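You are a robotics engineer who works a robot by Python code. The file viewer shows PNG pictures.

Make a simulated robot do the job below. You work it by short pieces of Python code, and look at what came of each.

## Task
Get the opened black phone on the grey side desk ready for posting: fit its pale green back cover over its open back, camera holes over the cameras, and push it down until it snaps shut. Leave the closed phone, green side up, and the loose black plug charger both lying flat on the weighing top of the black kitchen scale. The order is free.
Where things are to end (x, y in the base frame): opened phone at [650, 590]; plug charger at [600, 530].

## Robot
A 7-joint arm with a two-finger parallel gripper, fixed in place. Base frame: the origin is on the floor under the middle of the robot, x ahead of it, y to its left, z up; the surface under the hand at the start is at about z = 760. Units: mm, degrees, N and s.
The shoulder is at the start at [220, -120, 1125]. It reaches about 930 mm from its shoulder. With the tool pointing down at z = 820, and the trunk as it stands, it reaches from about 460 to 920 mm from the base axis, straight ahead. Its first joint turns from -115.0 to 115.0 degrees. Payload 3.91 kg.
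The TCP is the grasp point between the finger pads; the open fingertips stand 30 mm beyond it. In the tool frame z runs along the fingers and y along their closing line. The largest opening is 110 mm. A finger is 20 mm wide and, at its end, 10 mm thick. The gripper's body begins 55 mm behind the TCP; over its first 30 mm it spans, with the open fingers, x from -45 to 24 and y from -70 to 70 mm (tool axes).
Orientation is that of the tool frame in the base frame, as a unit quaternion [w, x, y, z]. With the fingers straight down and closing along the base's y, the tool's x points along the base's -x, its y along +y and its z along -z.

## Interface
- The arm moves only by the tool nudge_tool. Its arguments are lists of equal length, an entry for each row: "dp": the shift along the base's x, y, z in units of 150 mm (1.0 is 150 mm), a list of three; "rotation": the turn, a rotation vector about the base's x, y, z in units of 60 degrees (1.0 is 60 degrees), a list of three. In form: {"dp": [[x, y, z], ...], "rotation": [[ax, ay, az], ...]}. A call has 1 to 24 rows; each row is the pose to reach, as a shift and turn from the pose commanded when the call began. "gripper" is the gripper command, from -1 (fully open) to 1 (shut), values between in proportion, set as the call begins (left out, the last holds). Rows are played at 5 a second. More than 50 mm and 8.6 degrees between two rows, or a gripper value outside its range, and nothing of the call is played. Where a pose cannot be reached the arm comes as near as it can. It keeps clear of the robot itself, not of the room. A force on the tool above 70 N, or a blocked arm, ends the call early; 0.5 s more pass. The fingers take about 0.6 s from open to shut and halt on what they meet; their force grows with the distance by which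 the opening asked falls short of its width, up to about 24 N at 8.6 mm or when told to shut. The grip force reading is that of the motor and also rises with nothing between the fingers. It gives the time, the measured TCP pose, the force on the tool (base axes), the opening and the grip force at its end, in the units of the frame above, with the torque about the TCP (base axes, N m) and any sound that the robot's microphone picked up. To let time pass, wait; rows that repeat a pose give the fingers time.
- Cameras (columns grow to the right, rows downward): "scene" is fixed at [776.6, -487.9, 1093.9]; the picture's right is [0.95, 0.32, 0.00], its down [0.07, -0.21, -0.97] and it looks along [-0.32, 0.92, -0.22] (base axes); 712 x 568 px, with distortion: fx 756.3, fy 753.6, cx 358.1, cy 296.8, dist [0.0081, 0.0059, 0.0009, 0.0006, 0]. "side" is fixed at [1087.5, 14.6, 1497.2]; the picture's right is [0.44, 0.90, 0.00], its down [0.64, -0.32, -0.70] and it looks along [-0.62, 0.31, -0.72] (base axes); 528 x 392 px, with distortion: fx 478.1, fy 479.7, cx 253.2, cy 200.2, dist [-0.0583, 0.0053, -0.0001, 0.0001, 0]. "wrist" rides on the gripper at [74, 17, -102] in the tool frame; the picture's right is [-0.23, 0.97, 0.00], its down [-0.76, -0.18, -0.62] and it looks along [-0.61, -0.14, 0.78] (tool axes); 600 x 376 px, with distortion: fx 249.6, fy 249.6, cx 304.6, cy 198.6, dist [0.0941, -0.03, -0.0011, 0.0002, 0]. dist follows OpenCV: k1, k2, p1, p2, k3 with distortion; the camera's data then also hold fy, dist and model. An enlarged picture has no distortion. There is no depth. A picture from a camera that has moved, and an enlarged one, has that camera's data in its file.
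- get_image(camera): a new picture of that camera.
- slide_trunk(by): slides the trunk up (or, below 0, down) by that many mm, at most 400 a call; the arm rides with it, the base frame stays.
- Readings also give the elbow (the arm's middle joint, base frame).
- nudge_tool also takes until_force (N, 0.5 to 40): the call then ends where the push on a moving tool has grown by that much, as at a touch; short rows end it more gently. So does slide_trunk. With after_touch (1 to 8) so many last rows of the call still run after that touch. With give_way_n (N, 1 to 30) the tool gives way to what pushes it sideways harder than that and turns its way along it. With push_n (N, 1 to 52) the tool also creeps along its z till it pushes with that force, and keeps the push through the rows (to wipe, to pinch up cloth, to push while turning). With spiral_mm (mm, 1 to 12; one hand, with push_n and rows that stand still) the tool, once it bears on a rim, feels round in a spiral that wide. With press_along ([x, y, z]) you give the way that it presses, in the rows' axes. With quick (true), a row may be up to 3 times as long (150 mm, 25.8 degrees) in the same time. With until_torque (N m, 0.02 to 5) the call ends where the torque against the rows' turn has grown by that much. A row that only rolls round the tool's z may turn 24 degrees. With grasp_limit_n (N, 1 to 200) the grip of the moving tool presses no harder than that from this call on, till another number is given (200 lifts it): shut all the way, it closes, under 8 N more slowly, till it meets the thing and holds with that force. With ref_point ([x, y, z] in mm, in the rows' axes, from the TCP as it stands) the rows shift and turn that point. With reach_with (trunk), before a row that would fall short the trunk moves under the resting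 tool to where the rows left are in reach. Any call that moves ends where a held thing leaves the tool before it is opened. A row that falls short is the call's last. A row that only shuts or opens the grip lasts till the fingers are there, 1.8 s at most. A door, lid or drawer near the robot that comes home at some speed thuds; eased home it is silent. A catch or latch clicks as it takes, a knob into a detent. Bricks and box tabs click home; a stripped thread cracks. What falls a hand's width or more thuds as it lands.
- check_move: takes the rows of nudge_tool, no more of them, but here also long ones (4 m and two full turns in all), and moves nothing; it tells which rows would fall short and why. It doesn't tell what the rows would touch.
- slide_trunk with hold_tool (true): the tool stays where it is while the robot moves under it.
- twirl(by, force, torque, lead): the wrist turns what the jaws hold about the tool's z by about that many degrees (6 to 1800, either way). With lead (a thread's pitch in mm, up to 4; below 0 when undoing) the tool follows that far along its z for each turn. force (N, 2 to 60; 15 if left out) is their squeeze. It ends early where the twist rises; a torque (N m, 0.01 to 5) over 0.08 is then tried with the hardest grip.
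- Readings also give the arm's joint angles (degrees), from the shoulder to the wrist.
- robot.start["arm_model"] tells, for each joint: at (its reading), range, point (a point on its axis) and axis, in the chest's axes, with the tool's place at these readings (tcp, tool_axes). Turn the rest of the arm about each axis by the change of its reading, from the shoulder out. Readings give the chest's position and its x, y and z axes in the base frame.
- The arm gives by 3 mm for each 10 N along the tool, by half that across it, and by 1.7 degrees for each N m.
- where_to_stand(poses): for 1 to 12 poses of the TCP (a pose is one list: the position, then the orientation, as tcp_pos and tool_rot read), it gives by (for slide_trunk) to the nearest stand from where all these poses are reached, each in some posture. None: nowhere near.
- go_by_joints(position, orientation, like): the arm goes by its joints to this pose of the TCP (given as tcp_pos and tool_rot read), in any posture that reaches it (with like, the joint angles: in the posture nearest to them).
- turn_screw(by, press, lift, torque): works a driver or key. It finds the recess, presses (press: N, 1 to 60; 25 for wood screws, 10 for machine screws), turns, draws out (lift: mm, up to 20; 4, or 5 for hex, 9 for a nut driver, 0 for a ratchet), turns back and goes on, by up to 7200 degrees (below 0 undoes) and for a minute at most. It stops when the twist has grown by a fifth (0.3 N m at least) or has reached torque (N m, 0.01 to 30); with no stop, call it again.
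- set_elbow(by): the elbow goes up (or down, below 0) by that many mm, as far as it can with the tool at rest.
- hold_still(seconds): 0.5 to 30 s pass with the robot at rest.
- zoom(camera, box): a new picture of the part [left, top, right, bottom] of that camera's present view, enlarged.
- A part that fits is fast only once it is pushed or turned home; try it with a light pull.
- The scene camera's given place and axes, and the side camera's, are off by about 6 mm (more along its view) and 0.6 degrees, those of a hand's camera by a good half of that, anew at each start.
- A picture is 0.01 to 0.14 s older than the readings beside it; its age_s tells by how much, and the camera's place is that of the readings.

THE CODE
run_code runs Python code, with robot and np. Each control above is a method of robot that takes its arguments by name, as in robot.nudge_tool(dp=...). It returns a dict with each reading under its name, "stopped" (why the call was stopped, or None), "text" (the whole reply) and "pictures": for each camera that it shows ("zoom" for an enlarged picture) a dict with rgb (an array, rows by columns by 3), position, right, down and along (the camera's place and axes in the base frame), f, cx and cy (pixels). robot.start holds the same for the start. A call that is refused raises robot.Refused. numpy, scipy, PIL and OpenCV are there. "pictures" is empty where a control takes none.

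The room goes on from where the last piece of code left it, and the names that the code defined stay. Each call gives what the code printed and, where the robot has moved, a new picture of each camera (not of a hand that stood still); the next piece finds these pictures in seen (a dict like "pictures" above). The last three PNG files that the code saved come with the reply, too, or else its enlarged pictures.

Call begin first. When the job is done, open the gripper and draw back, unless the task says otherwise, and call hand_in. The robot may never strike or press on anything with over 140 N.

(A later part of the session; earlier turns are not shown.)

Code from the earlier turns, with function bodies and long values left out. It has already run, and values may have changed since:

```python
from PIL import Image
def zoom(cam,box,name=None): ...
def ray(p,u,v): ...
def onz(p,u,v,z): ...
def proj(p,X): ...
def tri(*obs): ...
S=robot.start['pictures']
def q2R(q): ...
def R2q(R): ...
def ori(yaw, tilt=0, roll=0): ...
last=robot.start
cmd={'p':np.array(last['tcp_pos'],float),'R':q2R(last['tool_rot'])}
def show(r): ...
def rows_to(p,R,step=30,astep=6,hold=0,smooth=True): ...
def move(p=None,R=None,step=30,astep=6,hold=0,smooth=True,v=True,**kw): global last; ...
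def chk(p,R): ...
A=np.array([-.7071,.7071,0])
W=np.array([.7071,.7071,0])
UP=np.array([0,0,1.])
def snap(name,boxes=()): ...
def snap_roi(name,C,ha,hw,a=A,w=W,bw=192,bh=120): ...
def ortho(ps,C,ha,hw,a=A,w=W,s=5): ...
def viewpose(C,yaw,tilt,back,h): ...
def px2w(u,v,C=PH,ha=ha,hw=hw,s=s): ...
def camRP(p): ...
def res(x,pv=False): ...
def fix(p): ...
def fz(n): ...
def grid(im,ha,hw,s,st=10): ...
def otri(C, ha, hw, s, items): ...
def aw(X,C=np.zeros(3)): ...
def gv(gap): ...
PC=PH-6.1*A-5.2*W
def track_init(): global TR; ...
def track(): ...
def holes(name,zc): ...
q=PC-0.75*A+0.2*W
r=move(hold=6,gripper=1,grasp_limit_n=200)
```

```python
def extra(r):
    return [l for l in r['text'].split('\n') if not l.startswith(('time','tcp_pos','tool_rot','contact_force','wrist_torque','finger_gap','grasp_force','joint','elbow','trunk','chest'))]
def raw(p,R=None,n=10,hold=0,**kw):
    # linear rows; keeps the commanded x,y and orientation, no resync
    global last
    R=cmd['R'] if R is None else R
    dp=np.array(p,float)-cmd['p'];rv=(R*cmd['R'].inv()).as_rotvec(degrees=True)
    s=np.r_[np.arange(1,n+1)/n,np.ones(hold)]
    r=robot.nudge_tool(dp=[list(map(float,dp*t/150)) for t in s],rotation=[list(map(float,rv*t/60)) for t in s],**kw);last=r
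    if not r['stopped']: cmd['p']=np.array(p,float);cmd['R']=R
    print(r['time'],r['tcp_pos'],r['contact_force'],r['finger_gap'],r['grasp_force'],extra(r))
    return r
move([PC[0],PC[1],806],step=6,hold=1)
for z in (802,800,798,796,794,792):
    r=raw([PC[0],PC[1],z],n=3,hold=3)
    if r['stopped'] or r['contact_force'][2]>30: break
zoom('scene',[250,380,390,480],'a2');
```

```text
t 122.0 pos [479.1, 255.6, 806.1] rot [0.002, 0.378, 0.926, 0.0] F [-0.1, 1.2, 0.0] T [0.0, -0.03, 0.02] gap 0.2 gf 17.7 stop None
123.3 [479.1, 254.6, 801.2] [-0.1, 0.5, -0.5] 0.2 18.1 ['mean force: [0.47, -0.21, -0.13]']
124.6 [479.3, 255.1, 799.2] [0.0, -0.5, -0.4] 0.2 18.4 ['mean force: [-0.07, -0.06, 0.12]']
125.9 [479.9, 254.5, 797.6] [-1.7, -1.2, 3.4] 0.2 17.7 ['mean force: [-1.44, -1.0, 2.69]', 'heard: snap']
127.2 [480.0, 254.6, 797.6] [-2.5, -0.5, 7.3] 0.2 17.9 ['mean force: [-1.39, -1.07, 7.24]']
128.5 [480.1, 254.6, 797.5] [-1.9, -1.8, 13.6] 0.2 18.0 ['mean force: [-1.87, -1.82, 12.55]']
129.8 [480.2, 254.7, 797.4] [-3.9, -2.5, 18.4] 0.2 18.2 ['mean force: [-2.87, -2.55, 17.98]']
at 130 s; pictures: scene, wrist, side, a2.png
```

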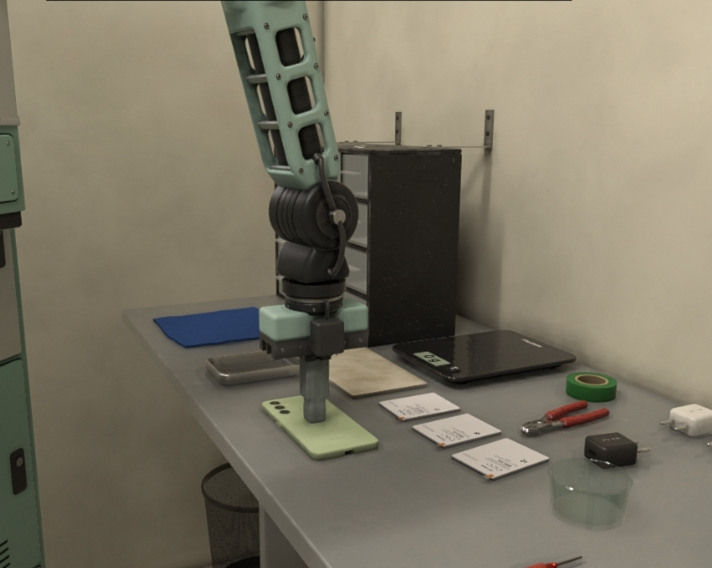

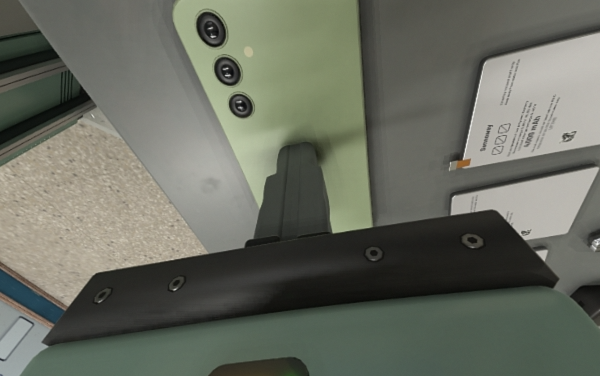

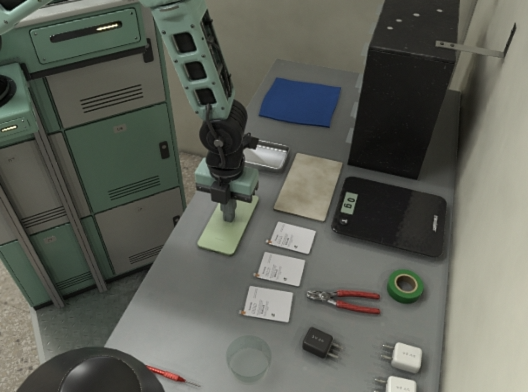

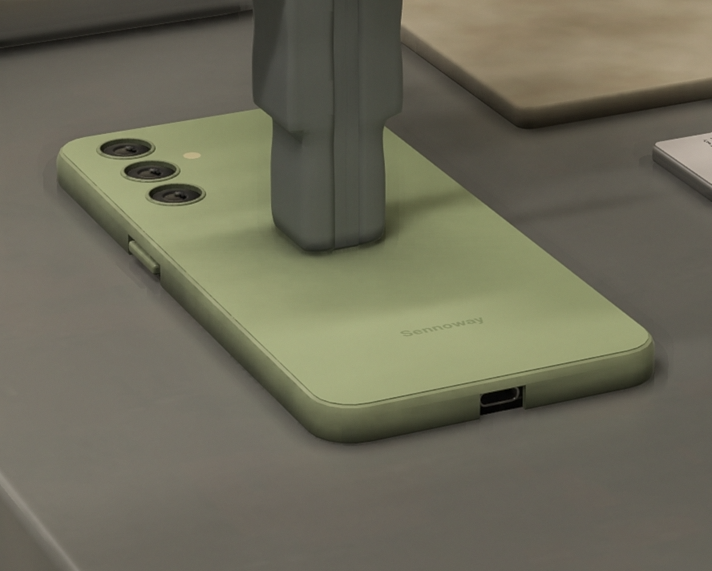

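```python
raw([PC[0],PC[1],808],n=6,hold=1)
for da,dw in ((58,10),(-60,0)):
    q=PC+da*A+dw*W
    move([q[0],q[1],808],step=15,hold=1)
    raw([q[0],q[1],801],n=4,hold=1)
    raw([q[0],q[1],792],n=10,hold=3)
    raw([q[0],q[1],808],n=6,hold=1)
move([PC[0],PC[1],860],step=15,hold=2,gripper=gv(96))
zoom('scene',[250,380,390,480],'a2');zoom('scene',[305,430,385,470],'a1');
```

```text
131.4 [480.4, 255.5, 807.7] [0.2, 0.2, 0.2] 0.2 18.2 []
t 133.0 pos [446.5, 302.3, 808.1] rot [0.002, 0.38, 0.925, 0.0] F [0.4, 0.0, -0.1] T [0.01, 0.02, -0.03] gap 0.2 gf 18.3 stop None
134.2 [445.3, 302.2, 800.1] [0.3, 0.4, 0.8] 0.2 18.4 []
136.9 [447.0, 301.9, 797.9] [-0.6, -2.9, 16.3] 0.2 18.3 ['mean force: [-0.54, -2.46, 17.56]']
138.5 [445.1, 303.1, 807.5] [-0.5, -0.6, 0.9] 0.2 17.9 []
t 141.1 pos [523.4, 212.7, 807.4] rot [0.001, 0.379, 0.926, 0.0] F [-0.4, 0.3, -0.2] T [0.0, 0.01, 0.01] gap 0.2 gf 17.7 stop None
142.4 [522.0, 212.2, 800.6] [0.4, -0.2, -0.3] 0.2 17.3 []
145.1 [522.1, 212.4, 797.4] [-1.7, -3.9, 19.0] 0.2 17.9 ['mean force: [-2.7, -4.11, 18.74]']
146.6 [521.7, 212.9, 808.0] [0.5, -0.4, 0.2] 0.2 17.6 []
t 148.8 pos [480.6, 254.7, 859.7] rot [0.0, 0.379, 0.925, 0.0] F [-0.8, -0.2, 0.8] T [0.0, 0.0, -0.03] gap 96.0 gf 0.0 stop None
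at 149 s; pictures: scene, wrist, side, a2.png, a1.png
```

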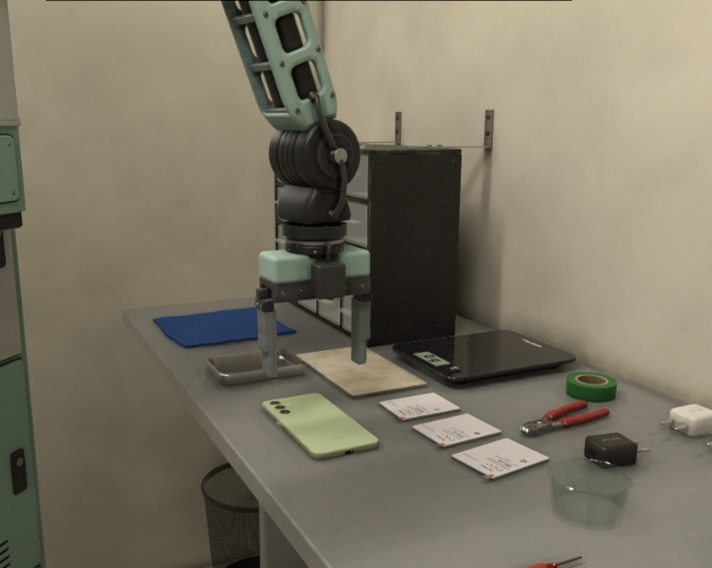

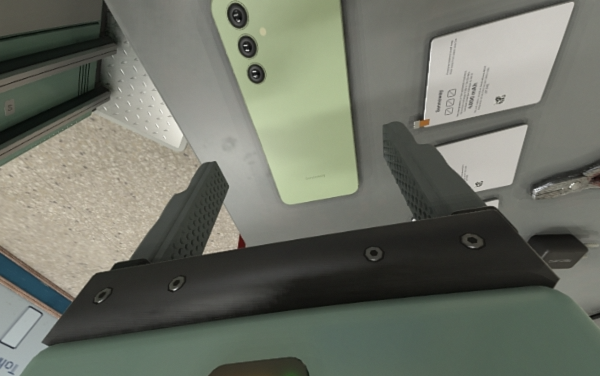

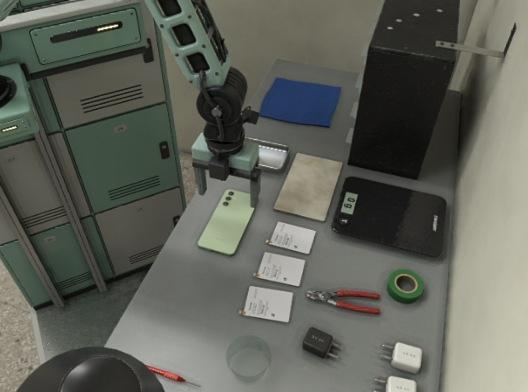

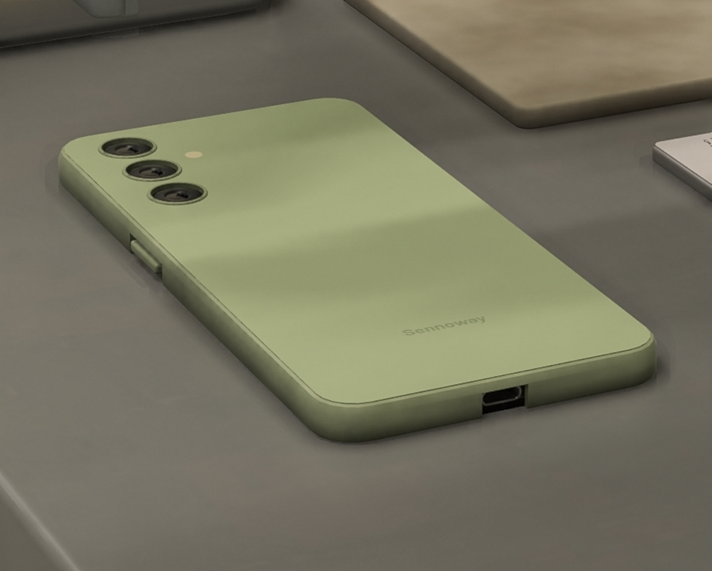

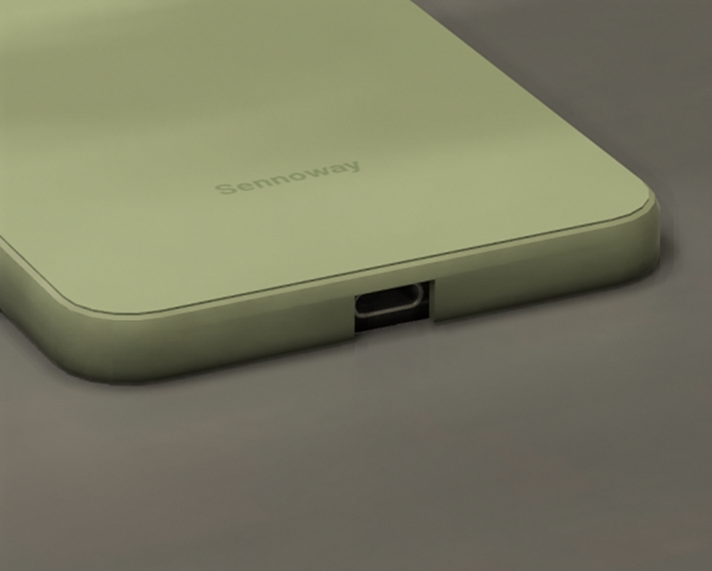

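```python
def P(a,w,z): return a*A+w*W+z*UP
sd=seen['side'];sc=seen['scene']
print('phone',aw(PC),'targets',aw([650,590,780]),aw([600,530,780]))
print('cab front-near bottom',aw(onz(sd,349,165,760)),aw(onz(sc,368,346,760)))
print('cab back-near bottom',aw(onz(sd,418,181,760)),aw(onz(sc,455,334,760)))
print('cab top front',[aw(tri((sd,369,55),(sc,370,152))[0])],'top back',aw(tri((sd,452,68),(sc,461,150))[0]))
print('wall',aw(onz(sd,455,200,760)),aw(onz(sd,445,380,760)))
print('charger',aw(tri((sd,318,337),(sc,611,440))[0]),'tape',aw(tri((sd,406,283),(sc,591,380))[0]),'cup',aw(tri((sd,249,354),(sc,591,476))[0]))
print('shoulder',aw([220,-120,1125]))
chk(P(-120,620,900),ori(-120,25))
```

```text
phone [-160.25  519.47  768.  ] targets [-42.43 876.8  780.  ] [-49.5  799.02 780.  ]
cab front-near bottom [100.17 724.42 760.  ] [101.86 708.24 760.  ]
cab back-near bottom [ 97.09 882.76 760.  ] [100.68 865.95 760.  ]
cab top front [array([ 102.11,  717.92, 1047.34])] top back [  99.61  872.65 1049.61]
wall [ 62.1  965.56 760.  ] [-359.32  967.83  760.  ]
charger [-356.74  756.78  775.68] tape [-193.95  883.94  768.81] cup [-428.73  661.01  788.83]
shoulder [-240.41   70.71 1125.  ]
every row is in reach
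at 149 s; pictures: scene, wrist, side
```

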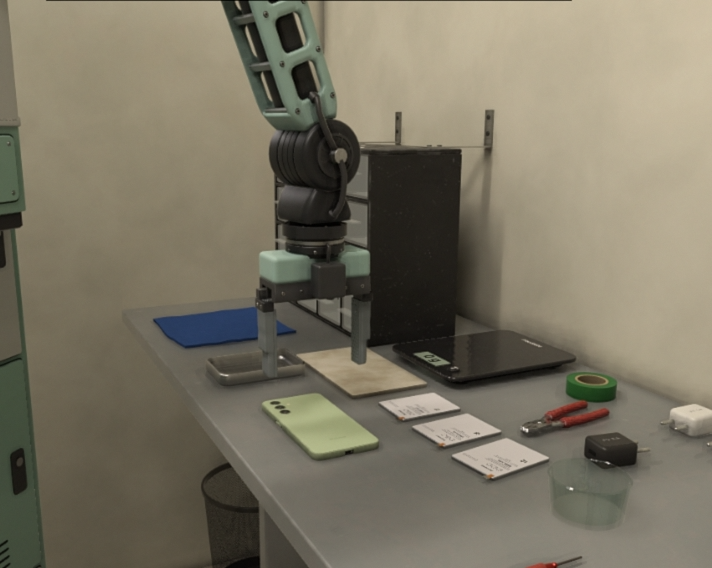

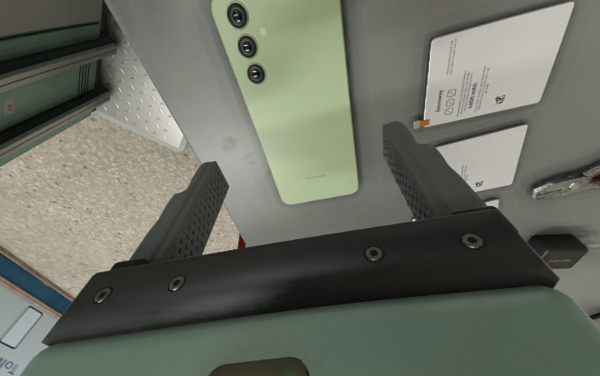

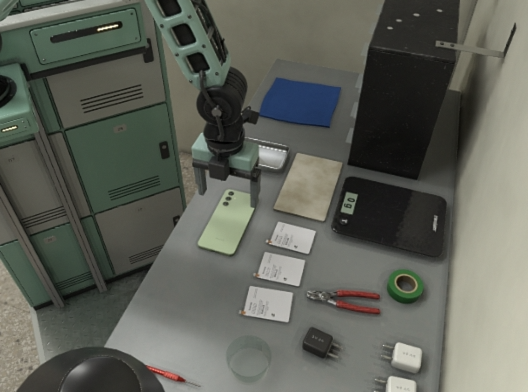

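```python
move(P(-160,560,900),ori(-85,12))
r=move(P(-120,640,900),ori(-125,30),hold=1)
r=robot.slide_trunk(by=-80,hold_tool=True);print(r['text']);last=r
chk(P(-60,800,890),ori(-125,38))
```

```text
t 151.4 pos [507.8, 283.6, 899.6] rot [-0.076, 0.67, 0.735, 0.07] F [0.1, 0.4, -0.2] T [0.02, 0.01, 0.0] gap 96.0 gf 0.1 stop None
t 154.2 pos [536.2, 368.5, 899.4] rot [-0.118, 0.855, 0.45, 0.228] F [-0.4, 0.3, -0.2] T [0.0, -0.02, -0.01] gap 96.0 gf 0.1 stop None
time: 155.9
tcp_pos: [535.5, 369.0, 900.6]
tool_rot: [-0.117, 0.858, 0.446, 0.227]
contact_force: [0.1, -0.3, 0.8]
wrist_torque: [0.0, -0.01, -0.02]
finger_gap: 96.0
grasp_force: 0.0
joint angles: [-66.6, 36.2, -11.6, 109.0, 39.8, 7.3, 145.6]
elbow: [327.8, 111.3, 1328.1]
trunk travel left (down, up): [-619.0, 371.0]
chest position: [221.3, -0.0, 1045.5]
chest axes: [[1.0, 0.0, -0.0007], [0.0, 1.0, -0.0001], [0.0007, 0.0001, 1.0]]
every row is in reach
at 156 s; pictures: scene, wrist, side
```

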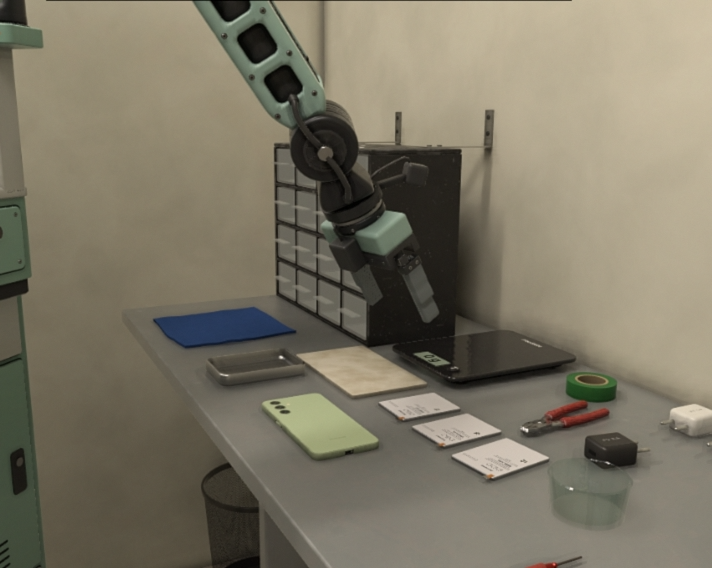

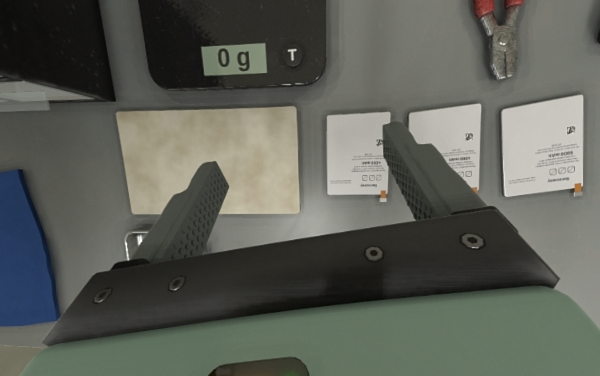

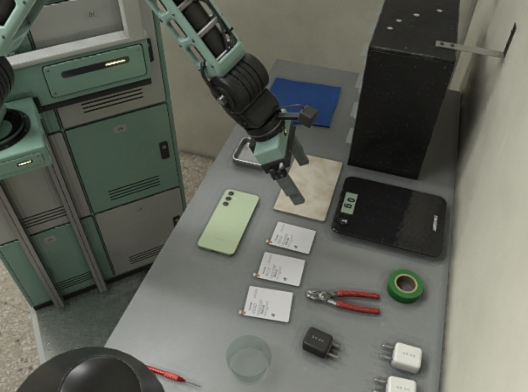

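```python
SC=P(-42,835,780)
r=move(P(-60,810,890),ori(-125,42),hold=3);print(r['joint angles'],r['elbow'])
snap_roi('sa',SC,110,135,bw=256,bh=160)
r=move(P(-150,800,890),ori(-125,42),hold=3)
snap_roi('sb',SC,110,135,bw=256,bh=160)
def orthoW(n,C,hW,hA,s): # picture up = +W, right = -A
    return grid(ortho(fz(n),C,hW,hA,a=W,w=-A,s=s),hW,hA,s)
Image.fromarray(np.hstack([orthoW(n,SC,140,110,3) for n in('sa','sb')])).save('o1.png')
CH=P(-357,757,780)
r=move(P(-350,745,860),ori(-135,35),hold=3)
snap_roi('ga',CH,50,60,bw=128,bh=80)
r=move(P(-330,720,850),ori(-135,15),hold=3)
snap_roi('gb',CH,50,60,bw=128,bh=80)
Image.fromarray(np.hstack([orthoW(n,CH,60,60,6) for n in('ga','gb')])).save('o2.png')
zoom('scene',[570,415,670,490],'a1');
```

```text
t 159.0 pos [614.7, 531.1, 888.2] rot [-0.163, 0.828, 0.431, 0.318] F [-0.7, -0.6, 0.1] T [0.04, -0.02, 0.0] gap 96.0 gf 0.1 stop None
[-70.1, 57.5, -18.6, 73.1, 43.5, 11.8, 151.0] [346.3, 194.7, 1218.4]
t 160.7 pos [671.7, 459.9, 890.4] rot [-0.163, 0.828, 0.431, 0.318] F [0.1, -0.2, -1.5] T [0.01, 0.01, 0.0] gap 96.0 gf 0.1 stop None
t 164.0 pos [774.0, 279.8, 857.8] rot [-0.114, 0.88, 0.366, 0.279] F [0.1, 0.1, 0.4] T [0.0, 0.01, 0.02] gap 96.0 gf 0.1 stop None
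t 165.9 pos [741.6, 276.7, 850.5] rot [-0.05, 0.916, 0.38, 0.119] F [0.9, 0.5, -0.2] T [-0.02, 0.02, -0.03] gap 96.0 gf 0.1 stop None
at 166 s; pictures: scene, wrist, side, o1.png, o2.png, a1.png
```

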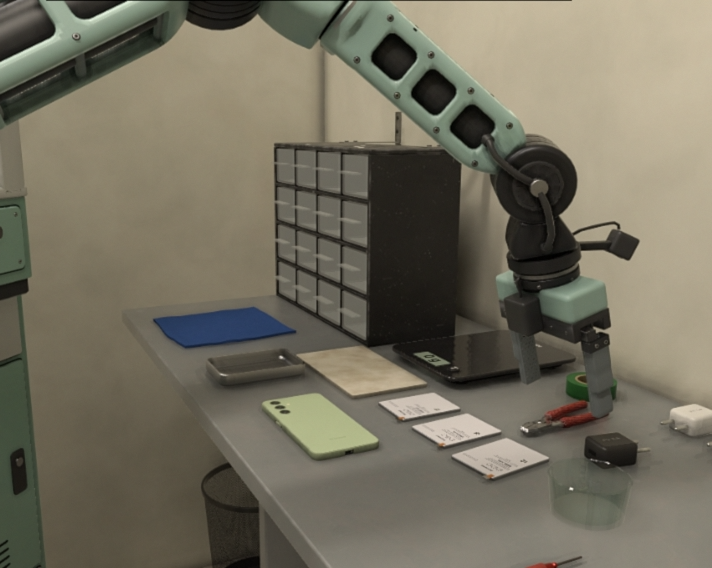

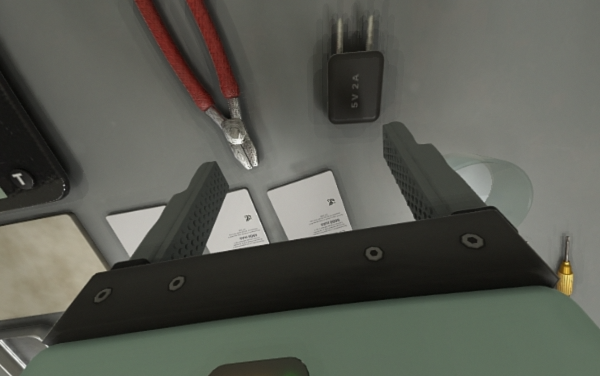

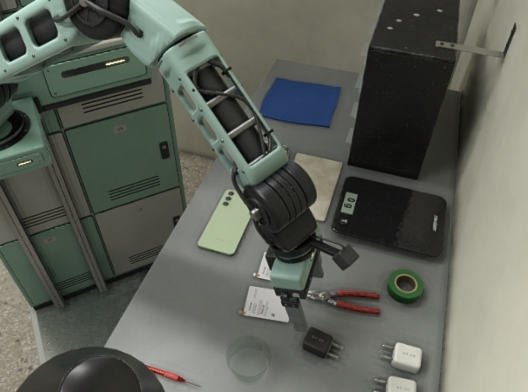

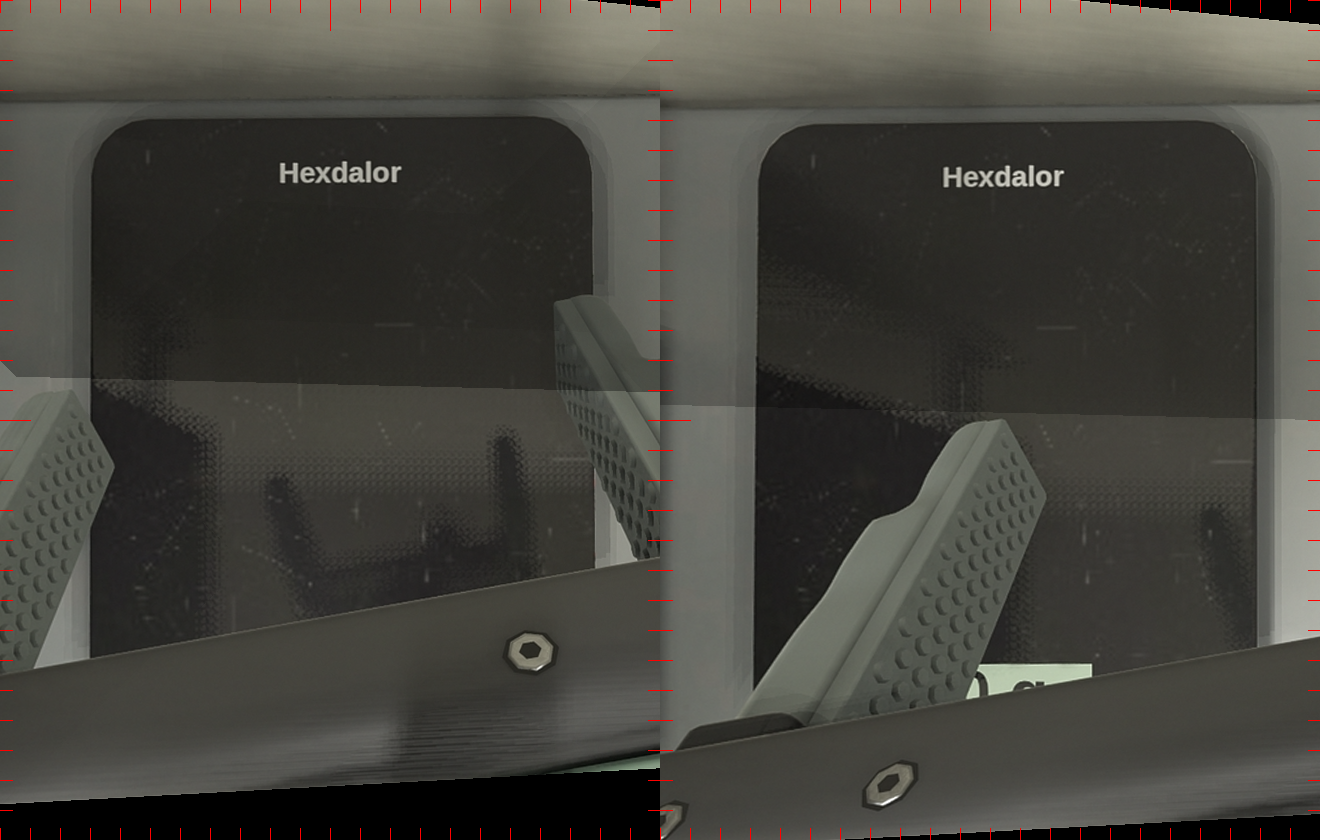

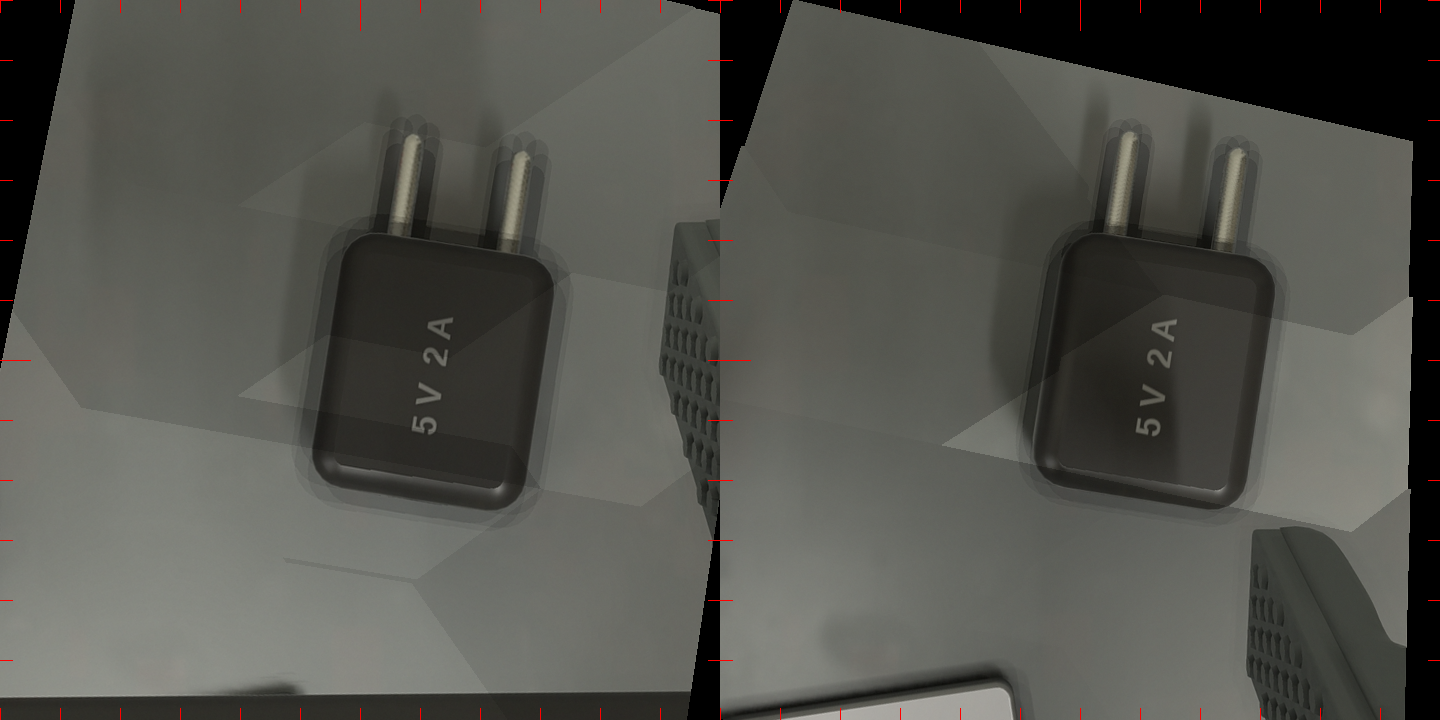

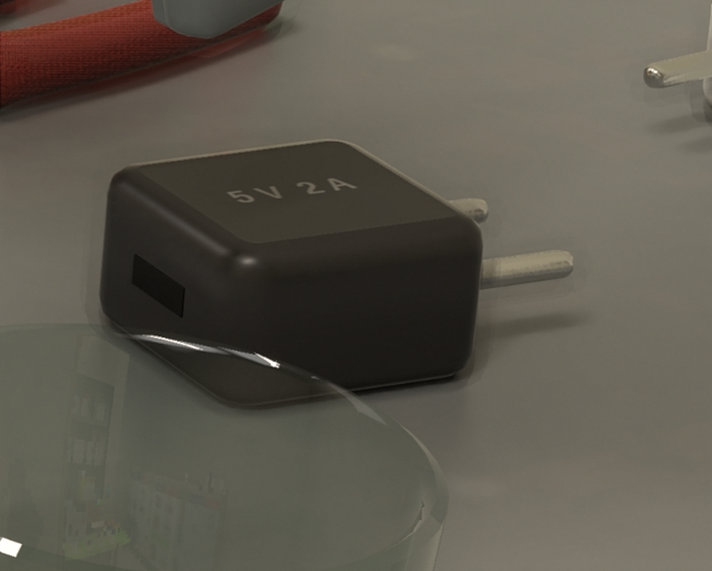

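```python
move(P(-300,660,900),ori(-110,25))
r=move(P(-170,560,880),ori(-60,38),hold=1);print(r['joint angles'],r['elbow'])
def tcp_for(E,yaw,tilt): return np.array(E)-ori(yaw,tilt).apply([-10,0,30])
for phi,tilt,w in [(25,40,830),(25,40,845),(30,40,840),(30,40,855),(35,40,850),(35,40,865),(20,45,830),(25,45,850),(0,40,775),(0,40,790)]:
    print(phi,tilt,w,end=' ');chk(tcp_for(P(-46,w,780),-45-phi,tilt),ori(-45-phi,tilt))
for tilt in (20,25,30):
    print('push',tilt,end=' ');chk(tcp_for(P(-46,825,780),-135,tilt),ori(-135,tilt))
```

```text
t 167.7 pos [678.3, 256.3, 901.3] rot [-0.122, 0.8, 0.561, 0.175] F [-1.1, 0.0, -0.1] T [-0.04, -0.01, 0.02] gap 96.0 gf 0.1 stop None
t 170.8 pos [515.8, 275.9, 881.2] rot [-0.281, 0.475, 0.818, 0.165] F [0.0, 0.1, 0.4] T [-0.03, -0.02, 0.02] gap 96.0 gf 0.0 stop None
[-13.2, 42.7, 33.0, 114.0, 36.6, 27.3, 65.0] [488.6, -35.7, 1305.9]
25 40 830 every row is in reach
25 40 845 every row is in reach
30 40 840 every row is in reach
30 40 855 every row is in reach
35 40 850 every row is in reach
35 40 865 every row is in reach
20 45 830 every row is in reach
25 45 850 every row is in reach
0 40 775 every row is in reach
0 40 790 every row is in reach
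push 20 would fall short: row 12 (row 12: joint 7 at its end (1 is at the shoulder); short by 7.0 mm and 2.0 degrees; another posture of the arm reaches the last pose; with reach_with the robot looks for a place from which the rows are in reach)
push 25 every row is in reach
push 30 every row is in reach
at 171 s; pictures: scene, wrist, side
```

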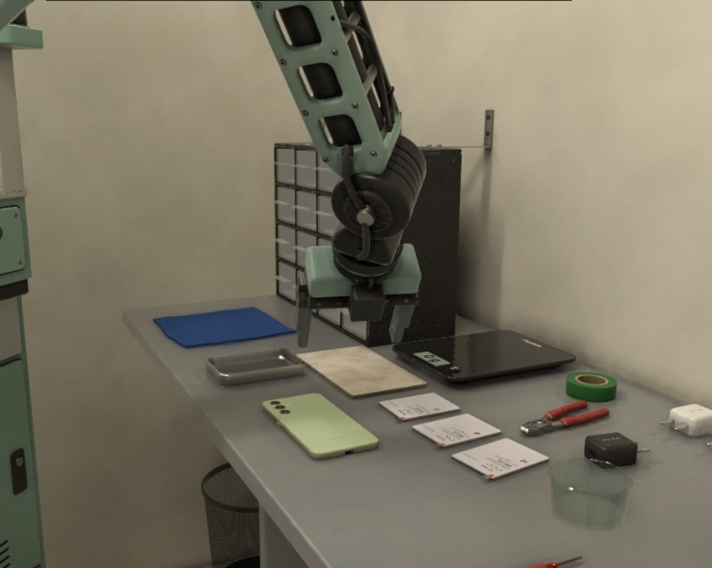

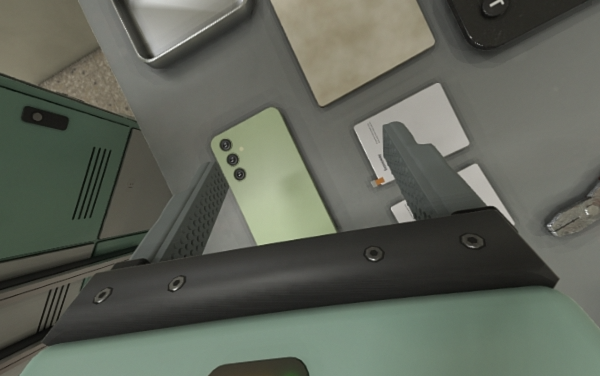

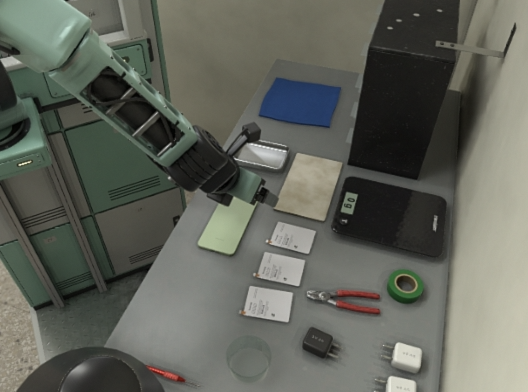

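```python
now=robot.get_image(camera='side')['pictures']['side']
Image.fromarray(np.hstack([S['side']['rgb'],now['rgb']])).resize((1584,588)).save('o1.png')
for phi,tilt,w in [(25,40,855),(25,40,865),(20,40,840),(20,40,850),(15,40,830),(15,40,840),(0,40,800)]:
    print(phi,tilt,w,end=' ');chk(tcp_for(P(-46,w,780),-45-phi,tilt),ori(-45-phi,tilt))
```

```text
25 40 855 would fall short: row 12 (row 12: the arm is stretched; short by 7.0 mm and 0.0 degrees; no clear posture reaches the last pose from here; it does with the tool turned by [26.0, -8.0, -14.0] degrees about the base axes; with reach_with the robot looks for a place from which the rows are in reach)
25 40 865 would fall short: row 12 (row 12: the arm is stretched; short by 18.0 mm and 1.0 degrees; no clear posture reaches the last pose from here; it does with the tool turned by [26.0, -8.0, -14.0] degrees about the base axes; with reach_with the robot looks for a place from which the rows are in reach)
20 40 840 every row is in reach
20 40 850 would fall short: row 12 (row 12: the arm is stretched; short by 14.0 mm and 0.0 degrees; no clear posture reaches the last pose from here; it does with the tool turned by [26.0, -6.0, -14.0] degrees about the base axes; with reach_with the robot looks for a place from which the rows are in reach)
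15 40 830 would fall short: row 12 (row 12: the arm is stretched; short by 5.0 mm and 0.0 degrees; the last pose is in reach with the trunk moved by -50.0 mm; with reach_with the robot looks for a place from which the rows are in reach)
15 40 840 would fall short: row 12 (row 12: the arm is stretched; short by 15.0 mm and 0.0 degrees; no clear posture reaches the last pose from here; it does with the tool turned by [27.0, -3.0, -14.0] degrees about the base axes; with reach_with the robot looks for a place from which the rows are in reach)
0 40 800 would fall short: row 12 (row 12: the arm is stretched; short by 10.0 mm and 1.0 degrees; no clear posture reaches the last pose from here; it does with the tool turned by [27.0, 4.0, -14.0] degrees about the base axes; with reach_with the robot looks for a place from which the rows are in reach)
at 171 s; pictures: scene, wrist, side, o1.png
```

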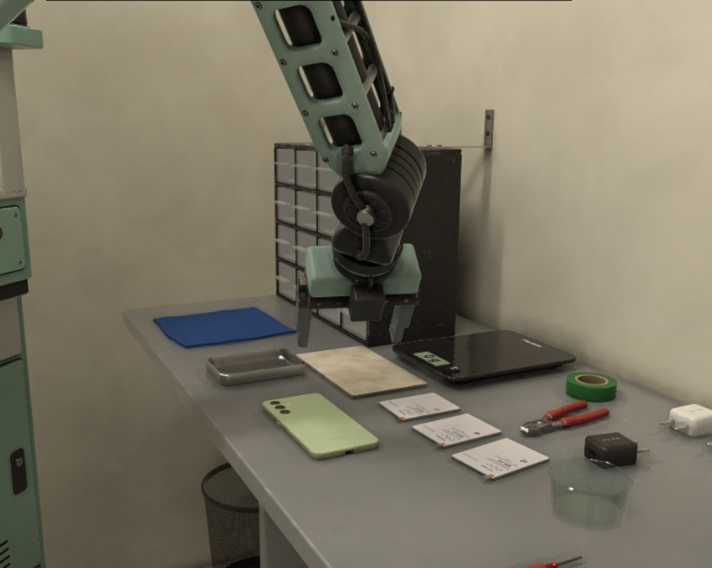

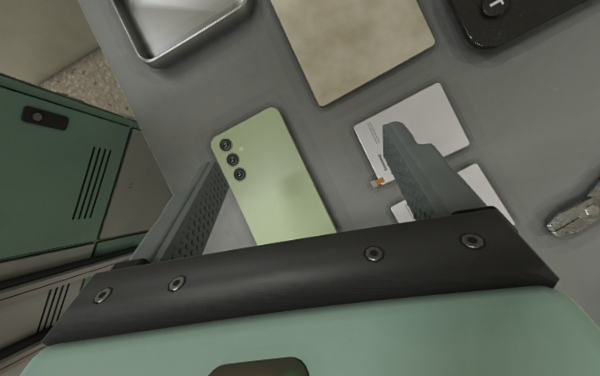

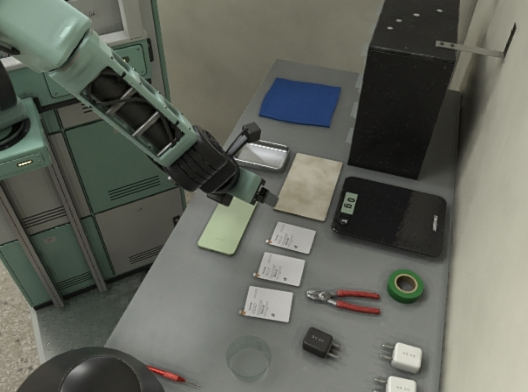

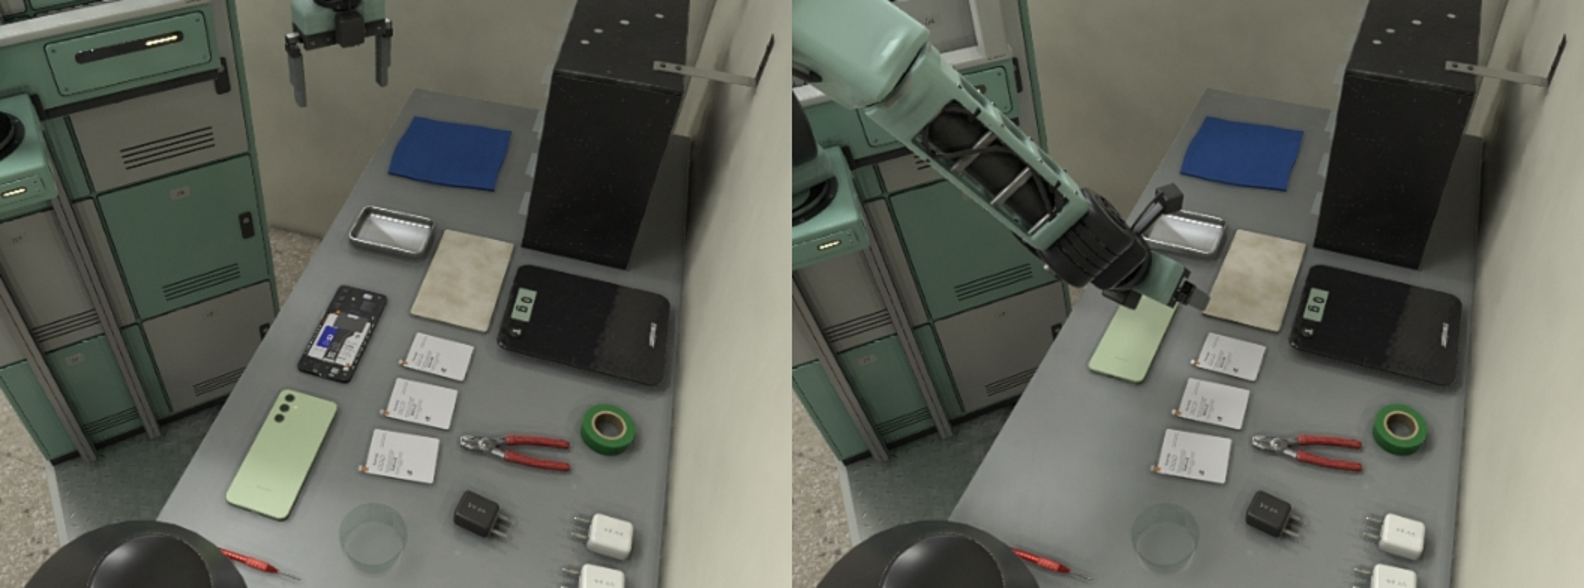

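```python
PG=PC+0.5*A+0.2*W
Rg=ori(-44.7,40)
def E2(z,C=None,yaw=-44.7,tilt=40):
    C=PG if C is None else C
    return tcp_for([C[0],C[1],z],yaw,tilt)
move(E2(810),Rg,hold=1)
r=move(E2(776),Rg,hold=2,step=10);print(r['joint angles'],r['elbow'])
snap_roi('q0',PC,92,60)
Image.fromarray(grid(ortho(fz('q0'),PG+[0,0,1],95,70,s=5),95,70,5)).save('o1.png')
zoom('scene',[240,350,420,480],'a1');
```

```text
t 172.1 pos [488.7, 246.7, 841.0] rot [-0.315, 0.355, 0.87, 0.132] F [0.9, -1.2, -0.2] T [-0.01, 0.02, -0.01] gap 96.0 gf 0.1 stop None
t 173.8 pos [487.3, 247.2, 805.2] rot [-0.316, 0.355, 0.87, 0.132] F [-0.1, 0.0, -0.4] T [-0.03, 0.0, -0.03] gap 96.0 gf 0.0 stop None
[-11.8, 53.8, 32.4, 113.5, 28.8, 28.9, 51.9] [536.0, -35.4, 1245.0]
at 174 s; pictures: scene, wrist, side, o1.png, a1.png
```

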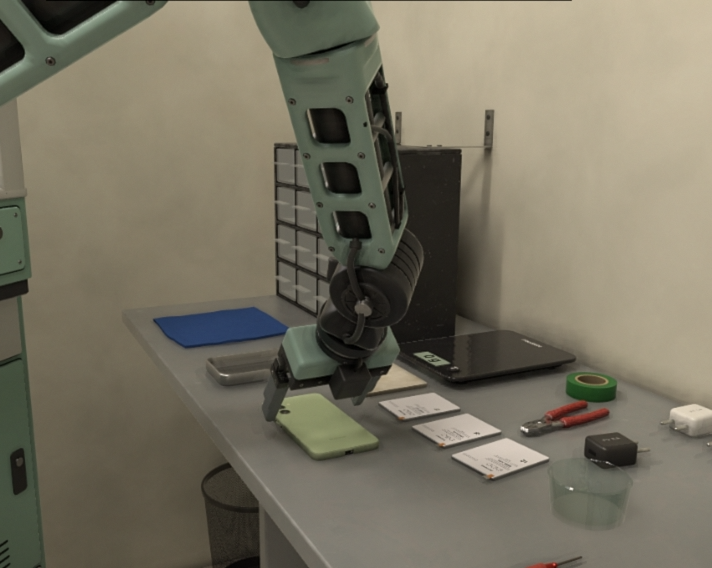

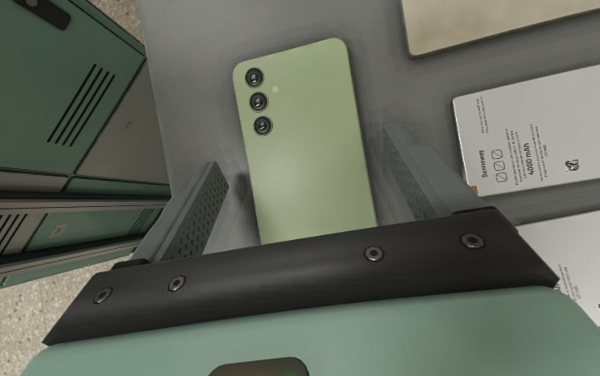

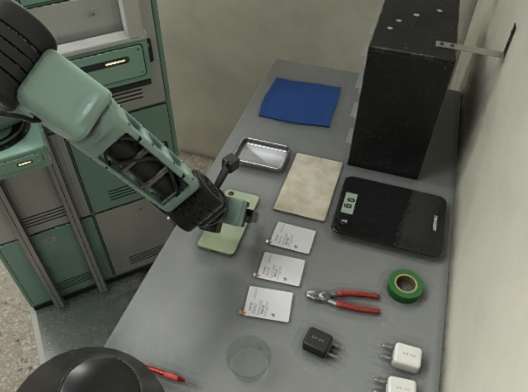

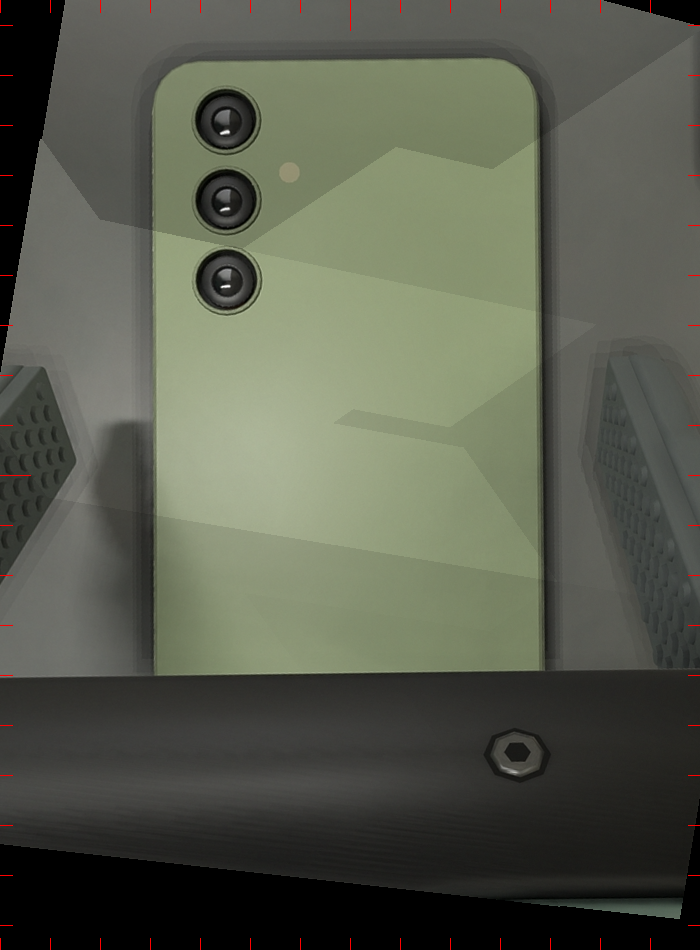

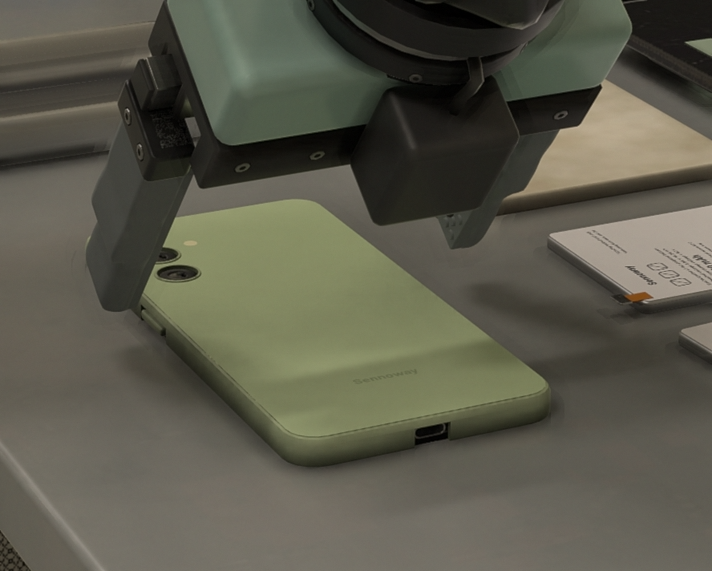

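```python
raw(E2(765),n=8,hold=2)
r=raw(E2(756),n=20,until_force=2.5)
r=robot.hold_still(seconds=0.6);print(r['tcp_pos'],extra(r),E2(760))
zoom('scene',[240,370,400,480],'a1');
```

```text
175.9 [489.2, 246.4, 793.3] [-0.1, -0.1, 0.7] 96.0 0.0 ['mean force: [-0.1, -0.03, -0.01]']
179.3 [487.8, 246.1, 790.1] [-0.6, 0.7, -0.3] 96.0 0.0 ["stopped in row 14: the force on the tool changed by as much as was asked; the commanded pose now lies on the row's line, as far along as the tool got"]
[487.8, 246.1, 790.1] ['mean force: [-0.25, 0.03, -0.41]'] [488.69 246.33 789.41]
at 180 s; pictures: scene, wrist, side, a1.png
```

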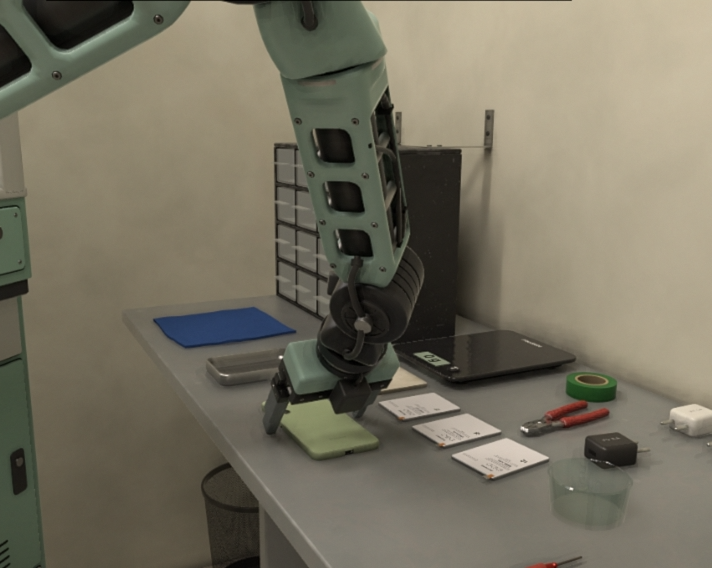

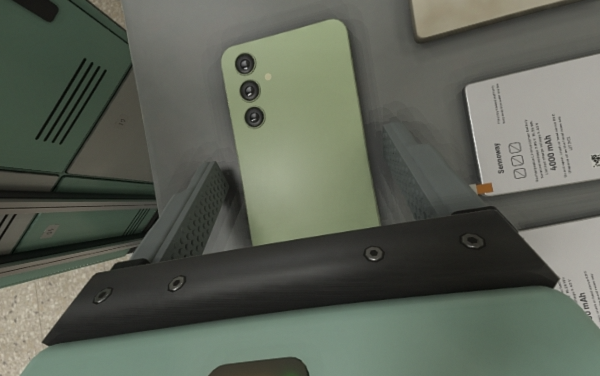

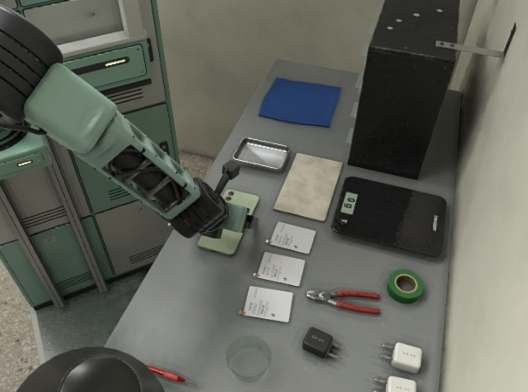

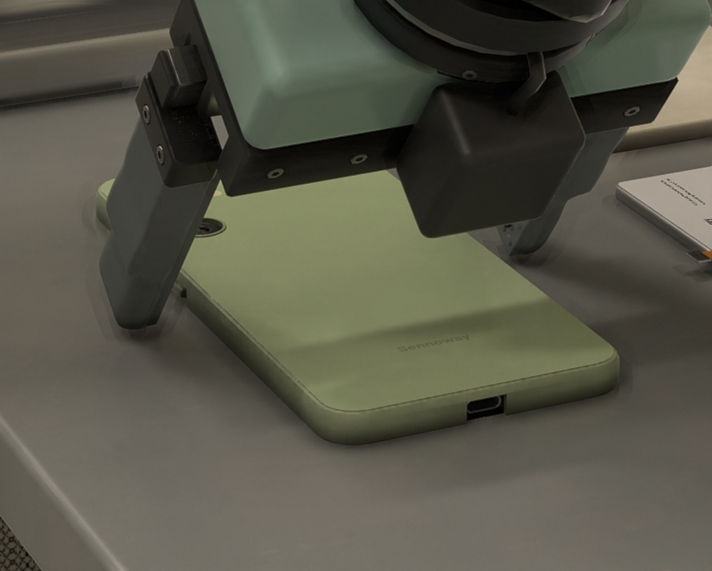

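```python
cmd['p']=E2(760.5);cmd['R']=Rg
r=raw(cmd['p'],n=1,hold=9,gripper=1,grasp_limit_n=22)
zoom('scene',[240,370,400,480],'a1')
r=raw(E2(765.5),n=10,hold=2)
r=robot.hold_still(seconds=2);print(r['tcp_pos'],r['finger_gap'],r['grasp_force'],r['wrist_torque'],extra(r))
zoom('scene',[240,370,400,480],'a2');
```

```text
182.4 [488.0, 246.6, 789.8] [0.0, -0.2, -0.6] 76.8 24.0 ['mean force: [-0.07, -0.27, 0.2]']
184.9 [487.7, 246.2, 792.9] [0.1, 0.9, -1.1] 76.8 23.7 ['mean force: [-0.06, -0.06, -1.86]']
[487.7, 246.2, 792.8] 76.8 23.4 [-0.02, 0.01, -0.01] ['mean force: [-0.01, 0.0, -1.74]']
at 187 s; pictures: scene, wrist, side, a1.png, a2.png
```

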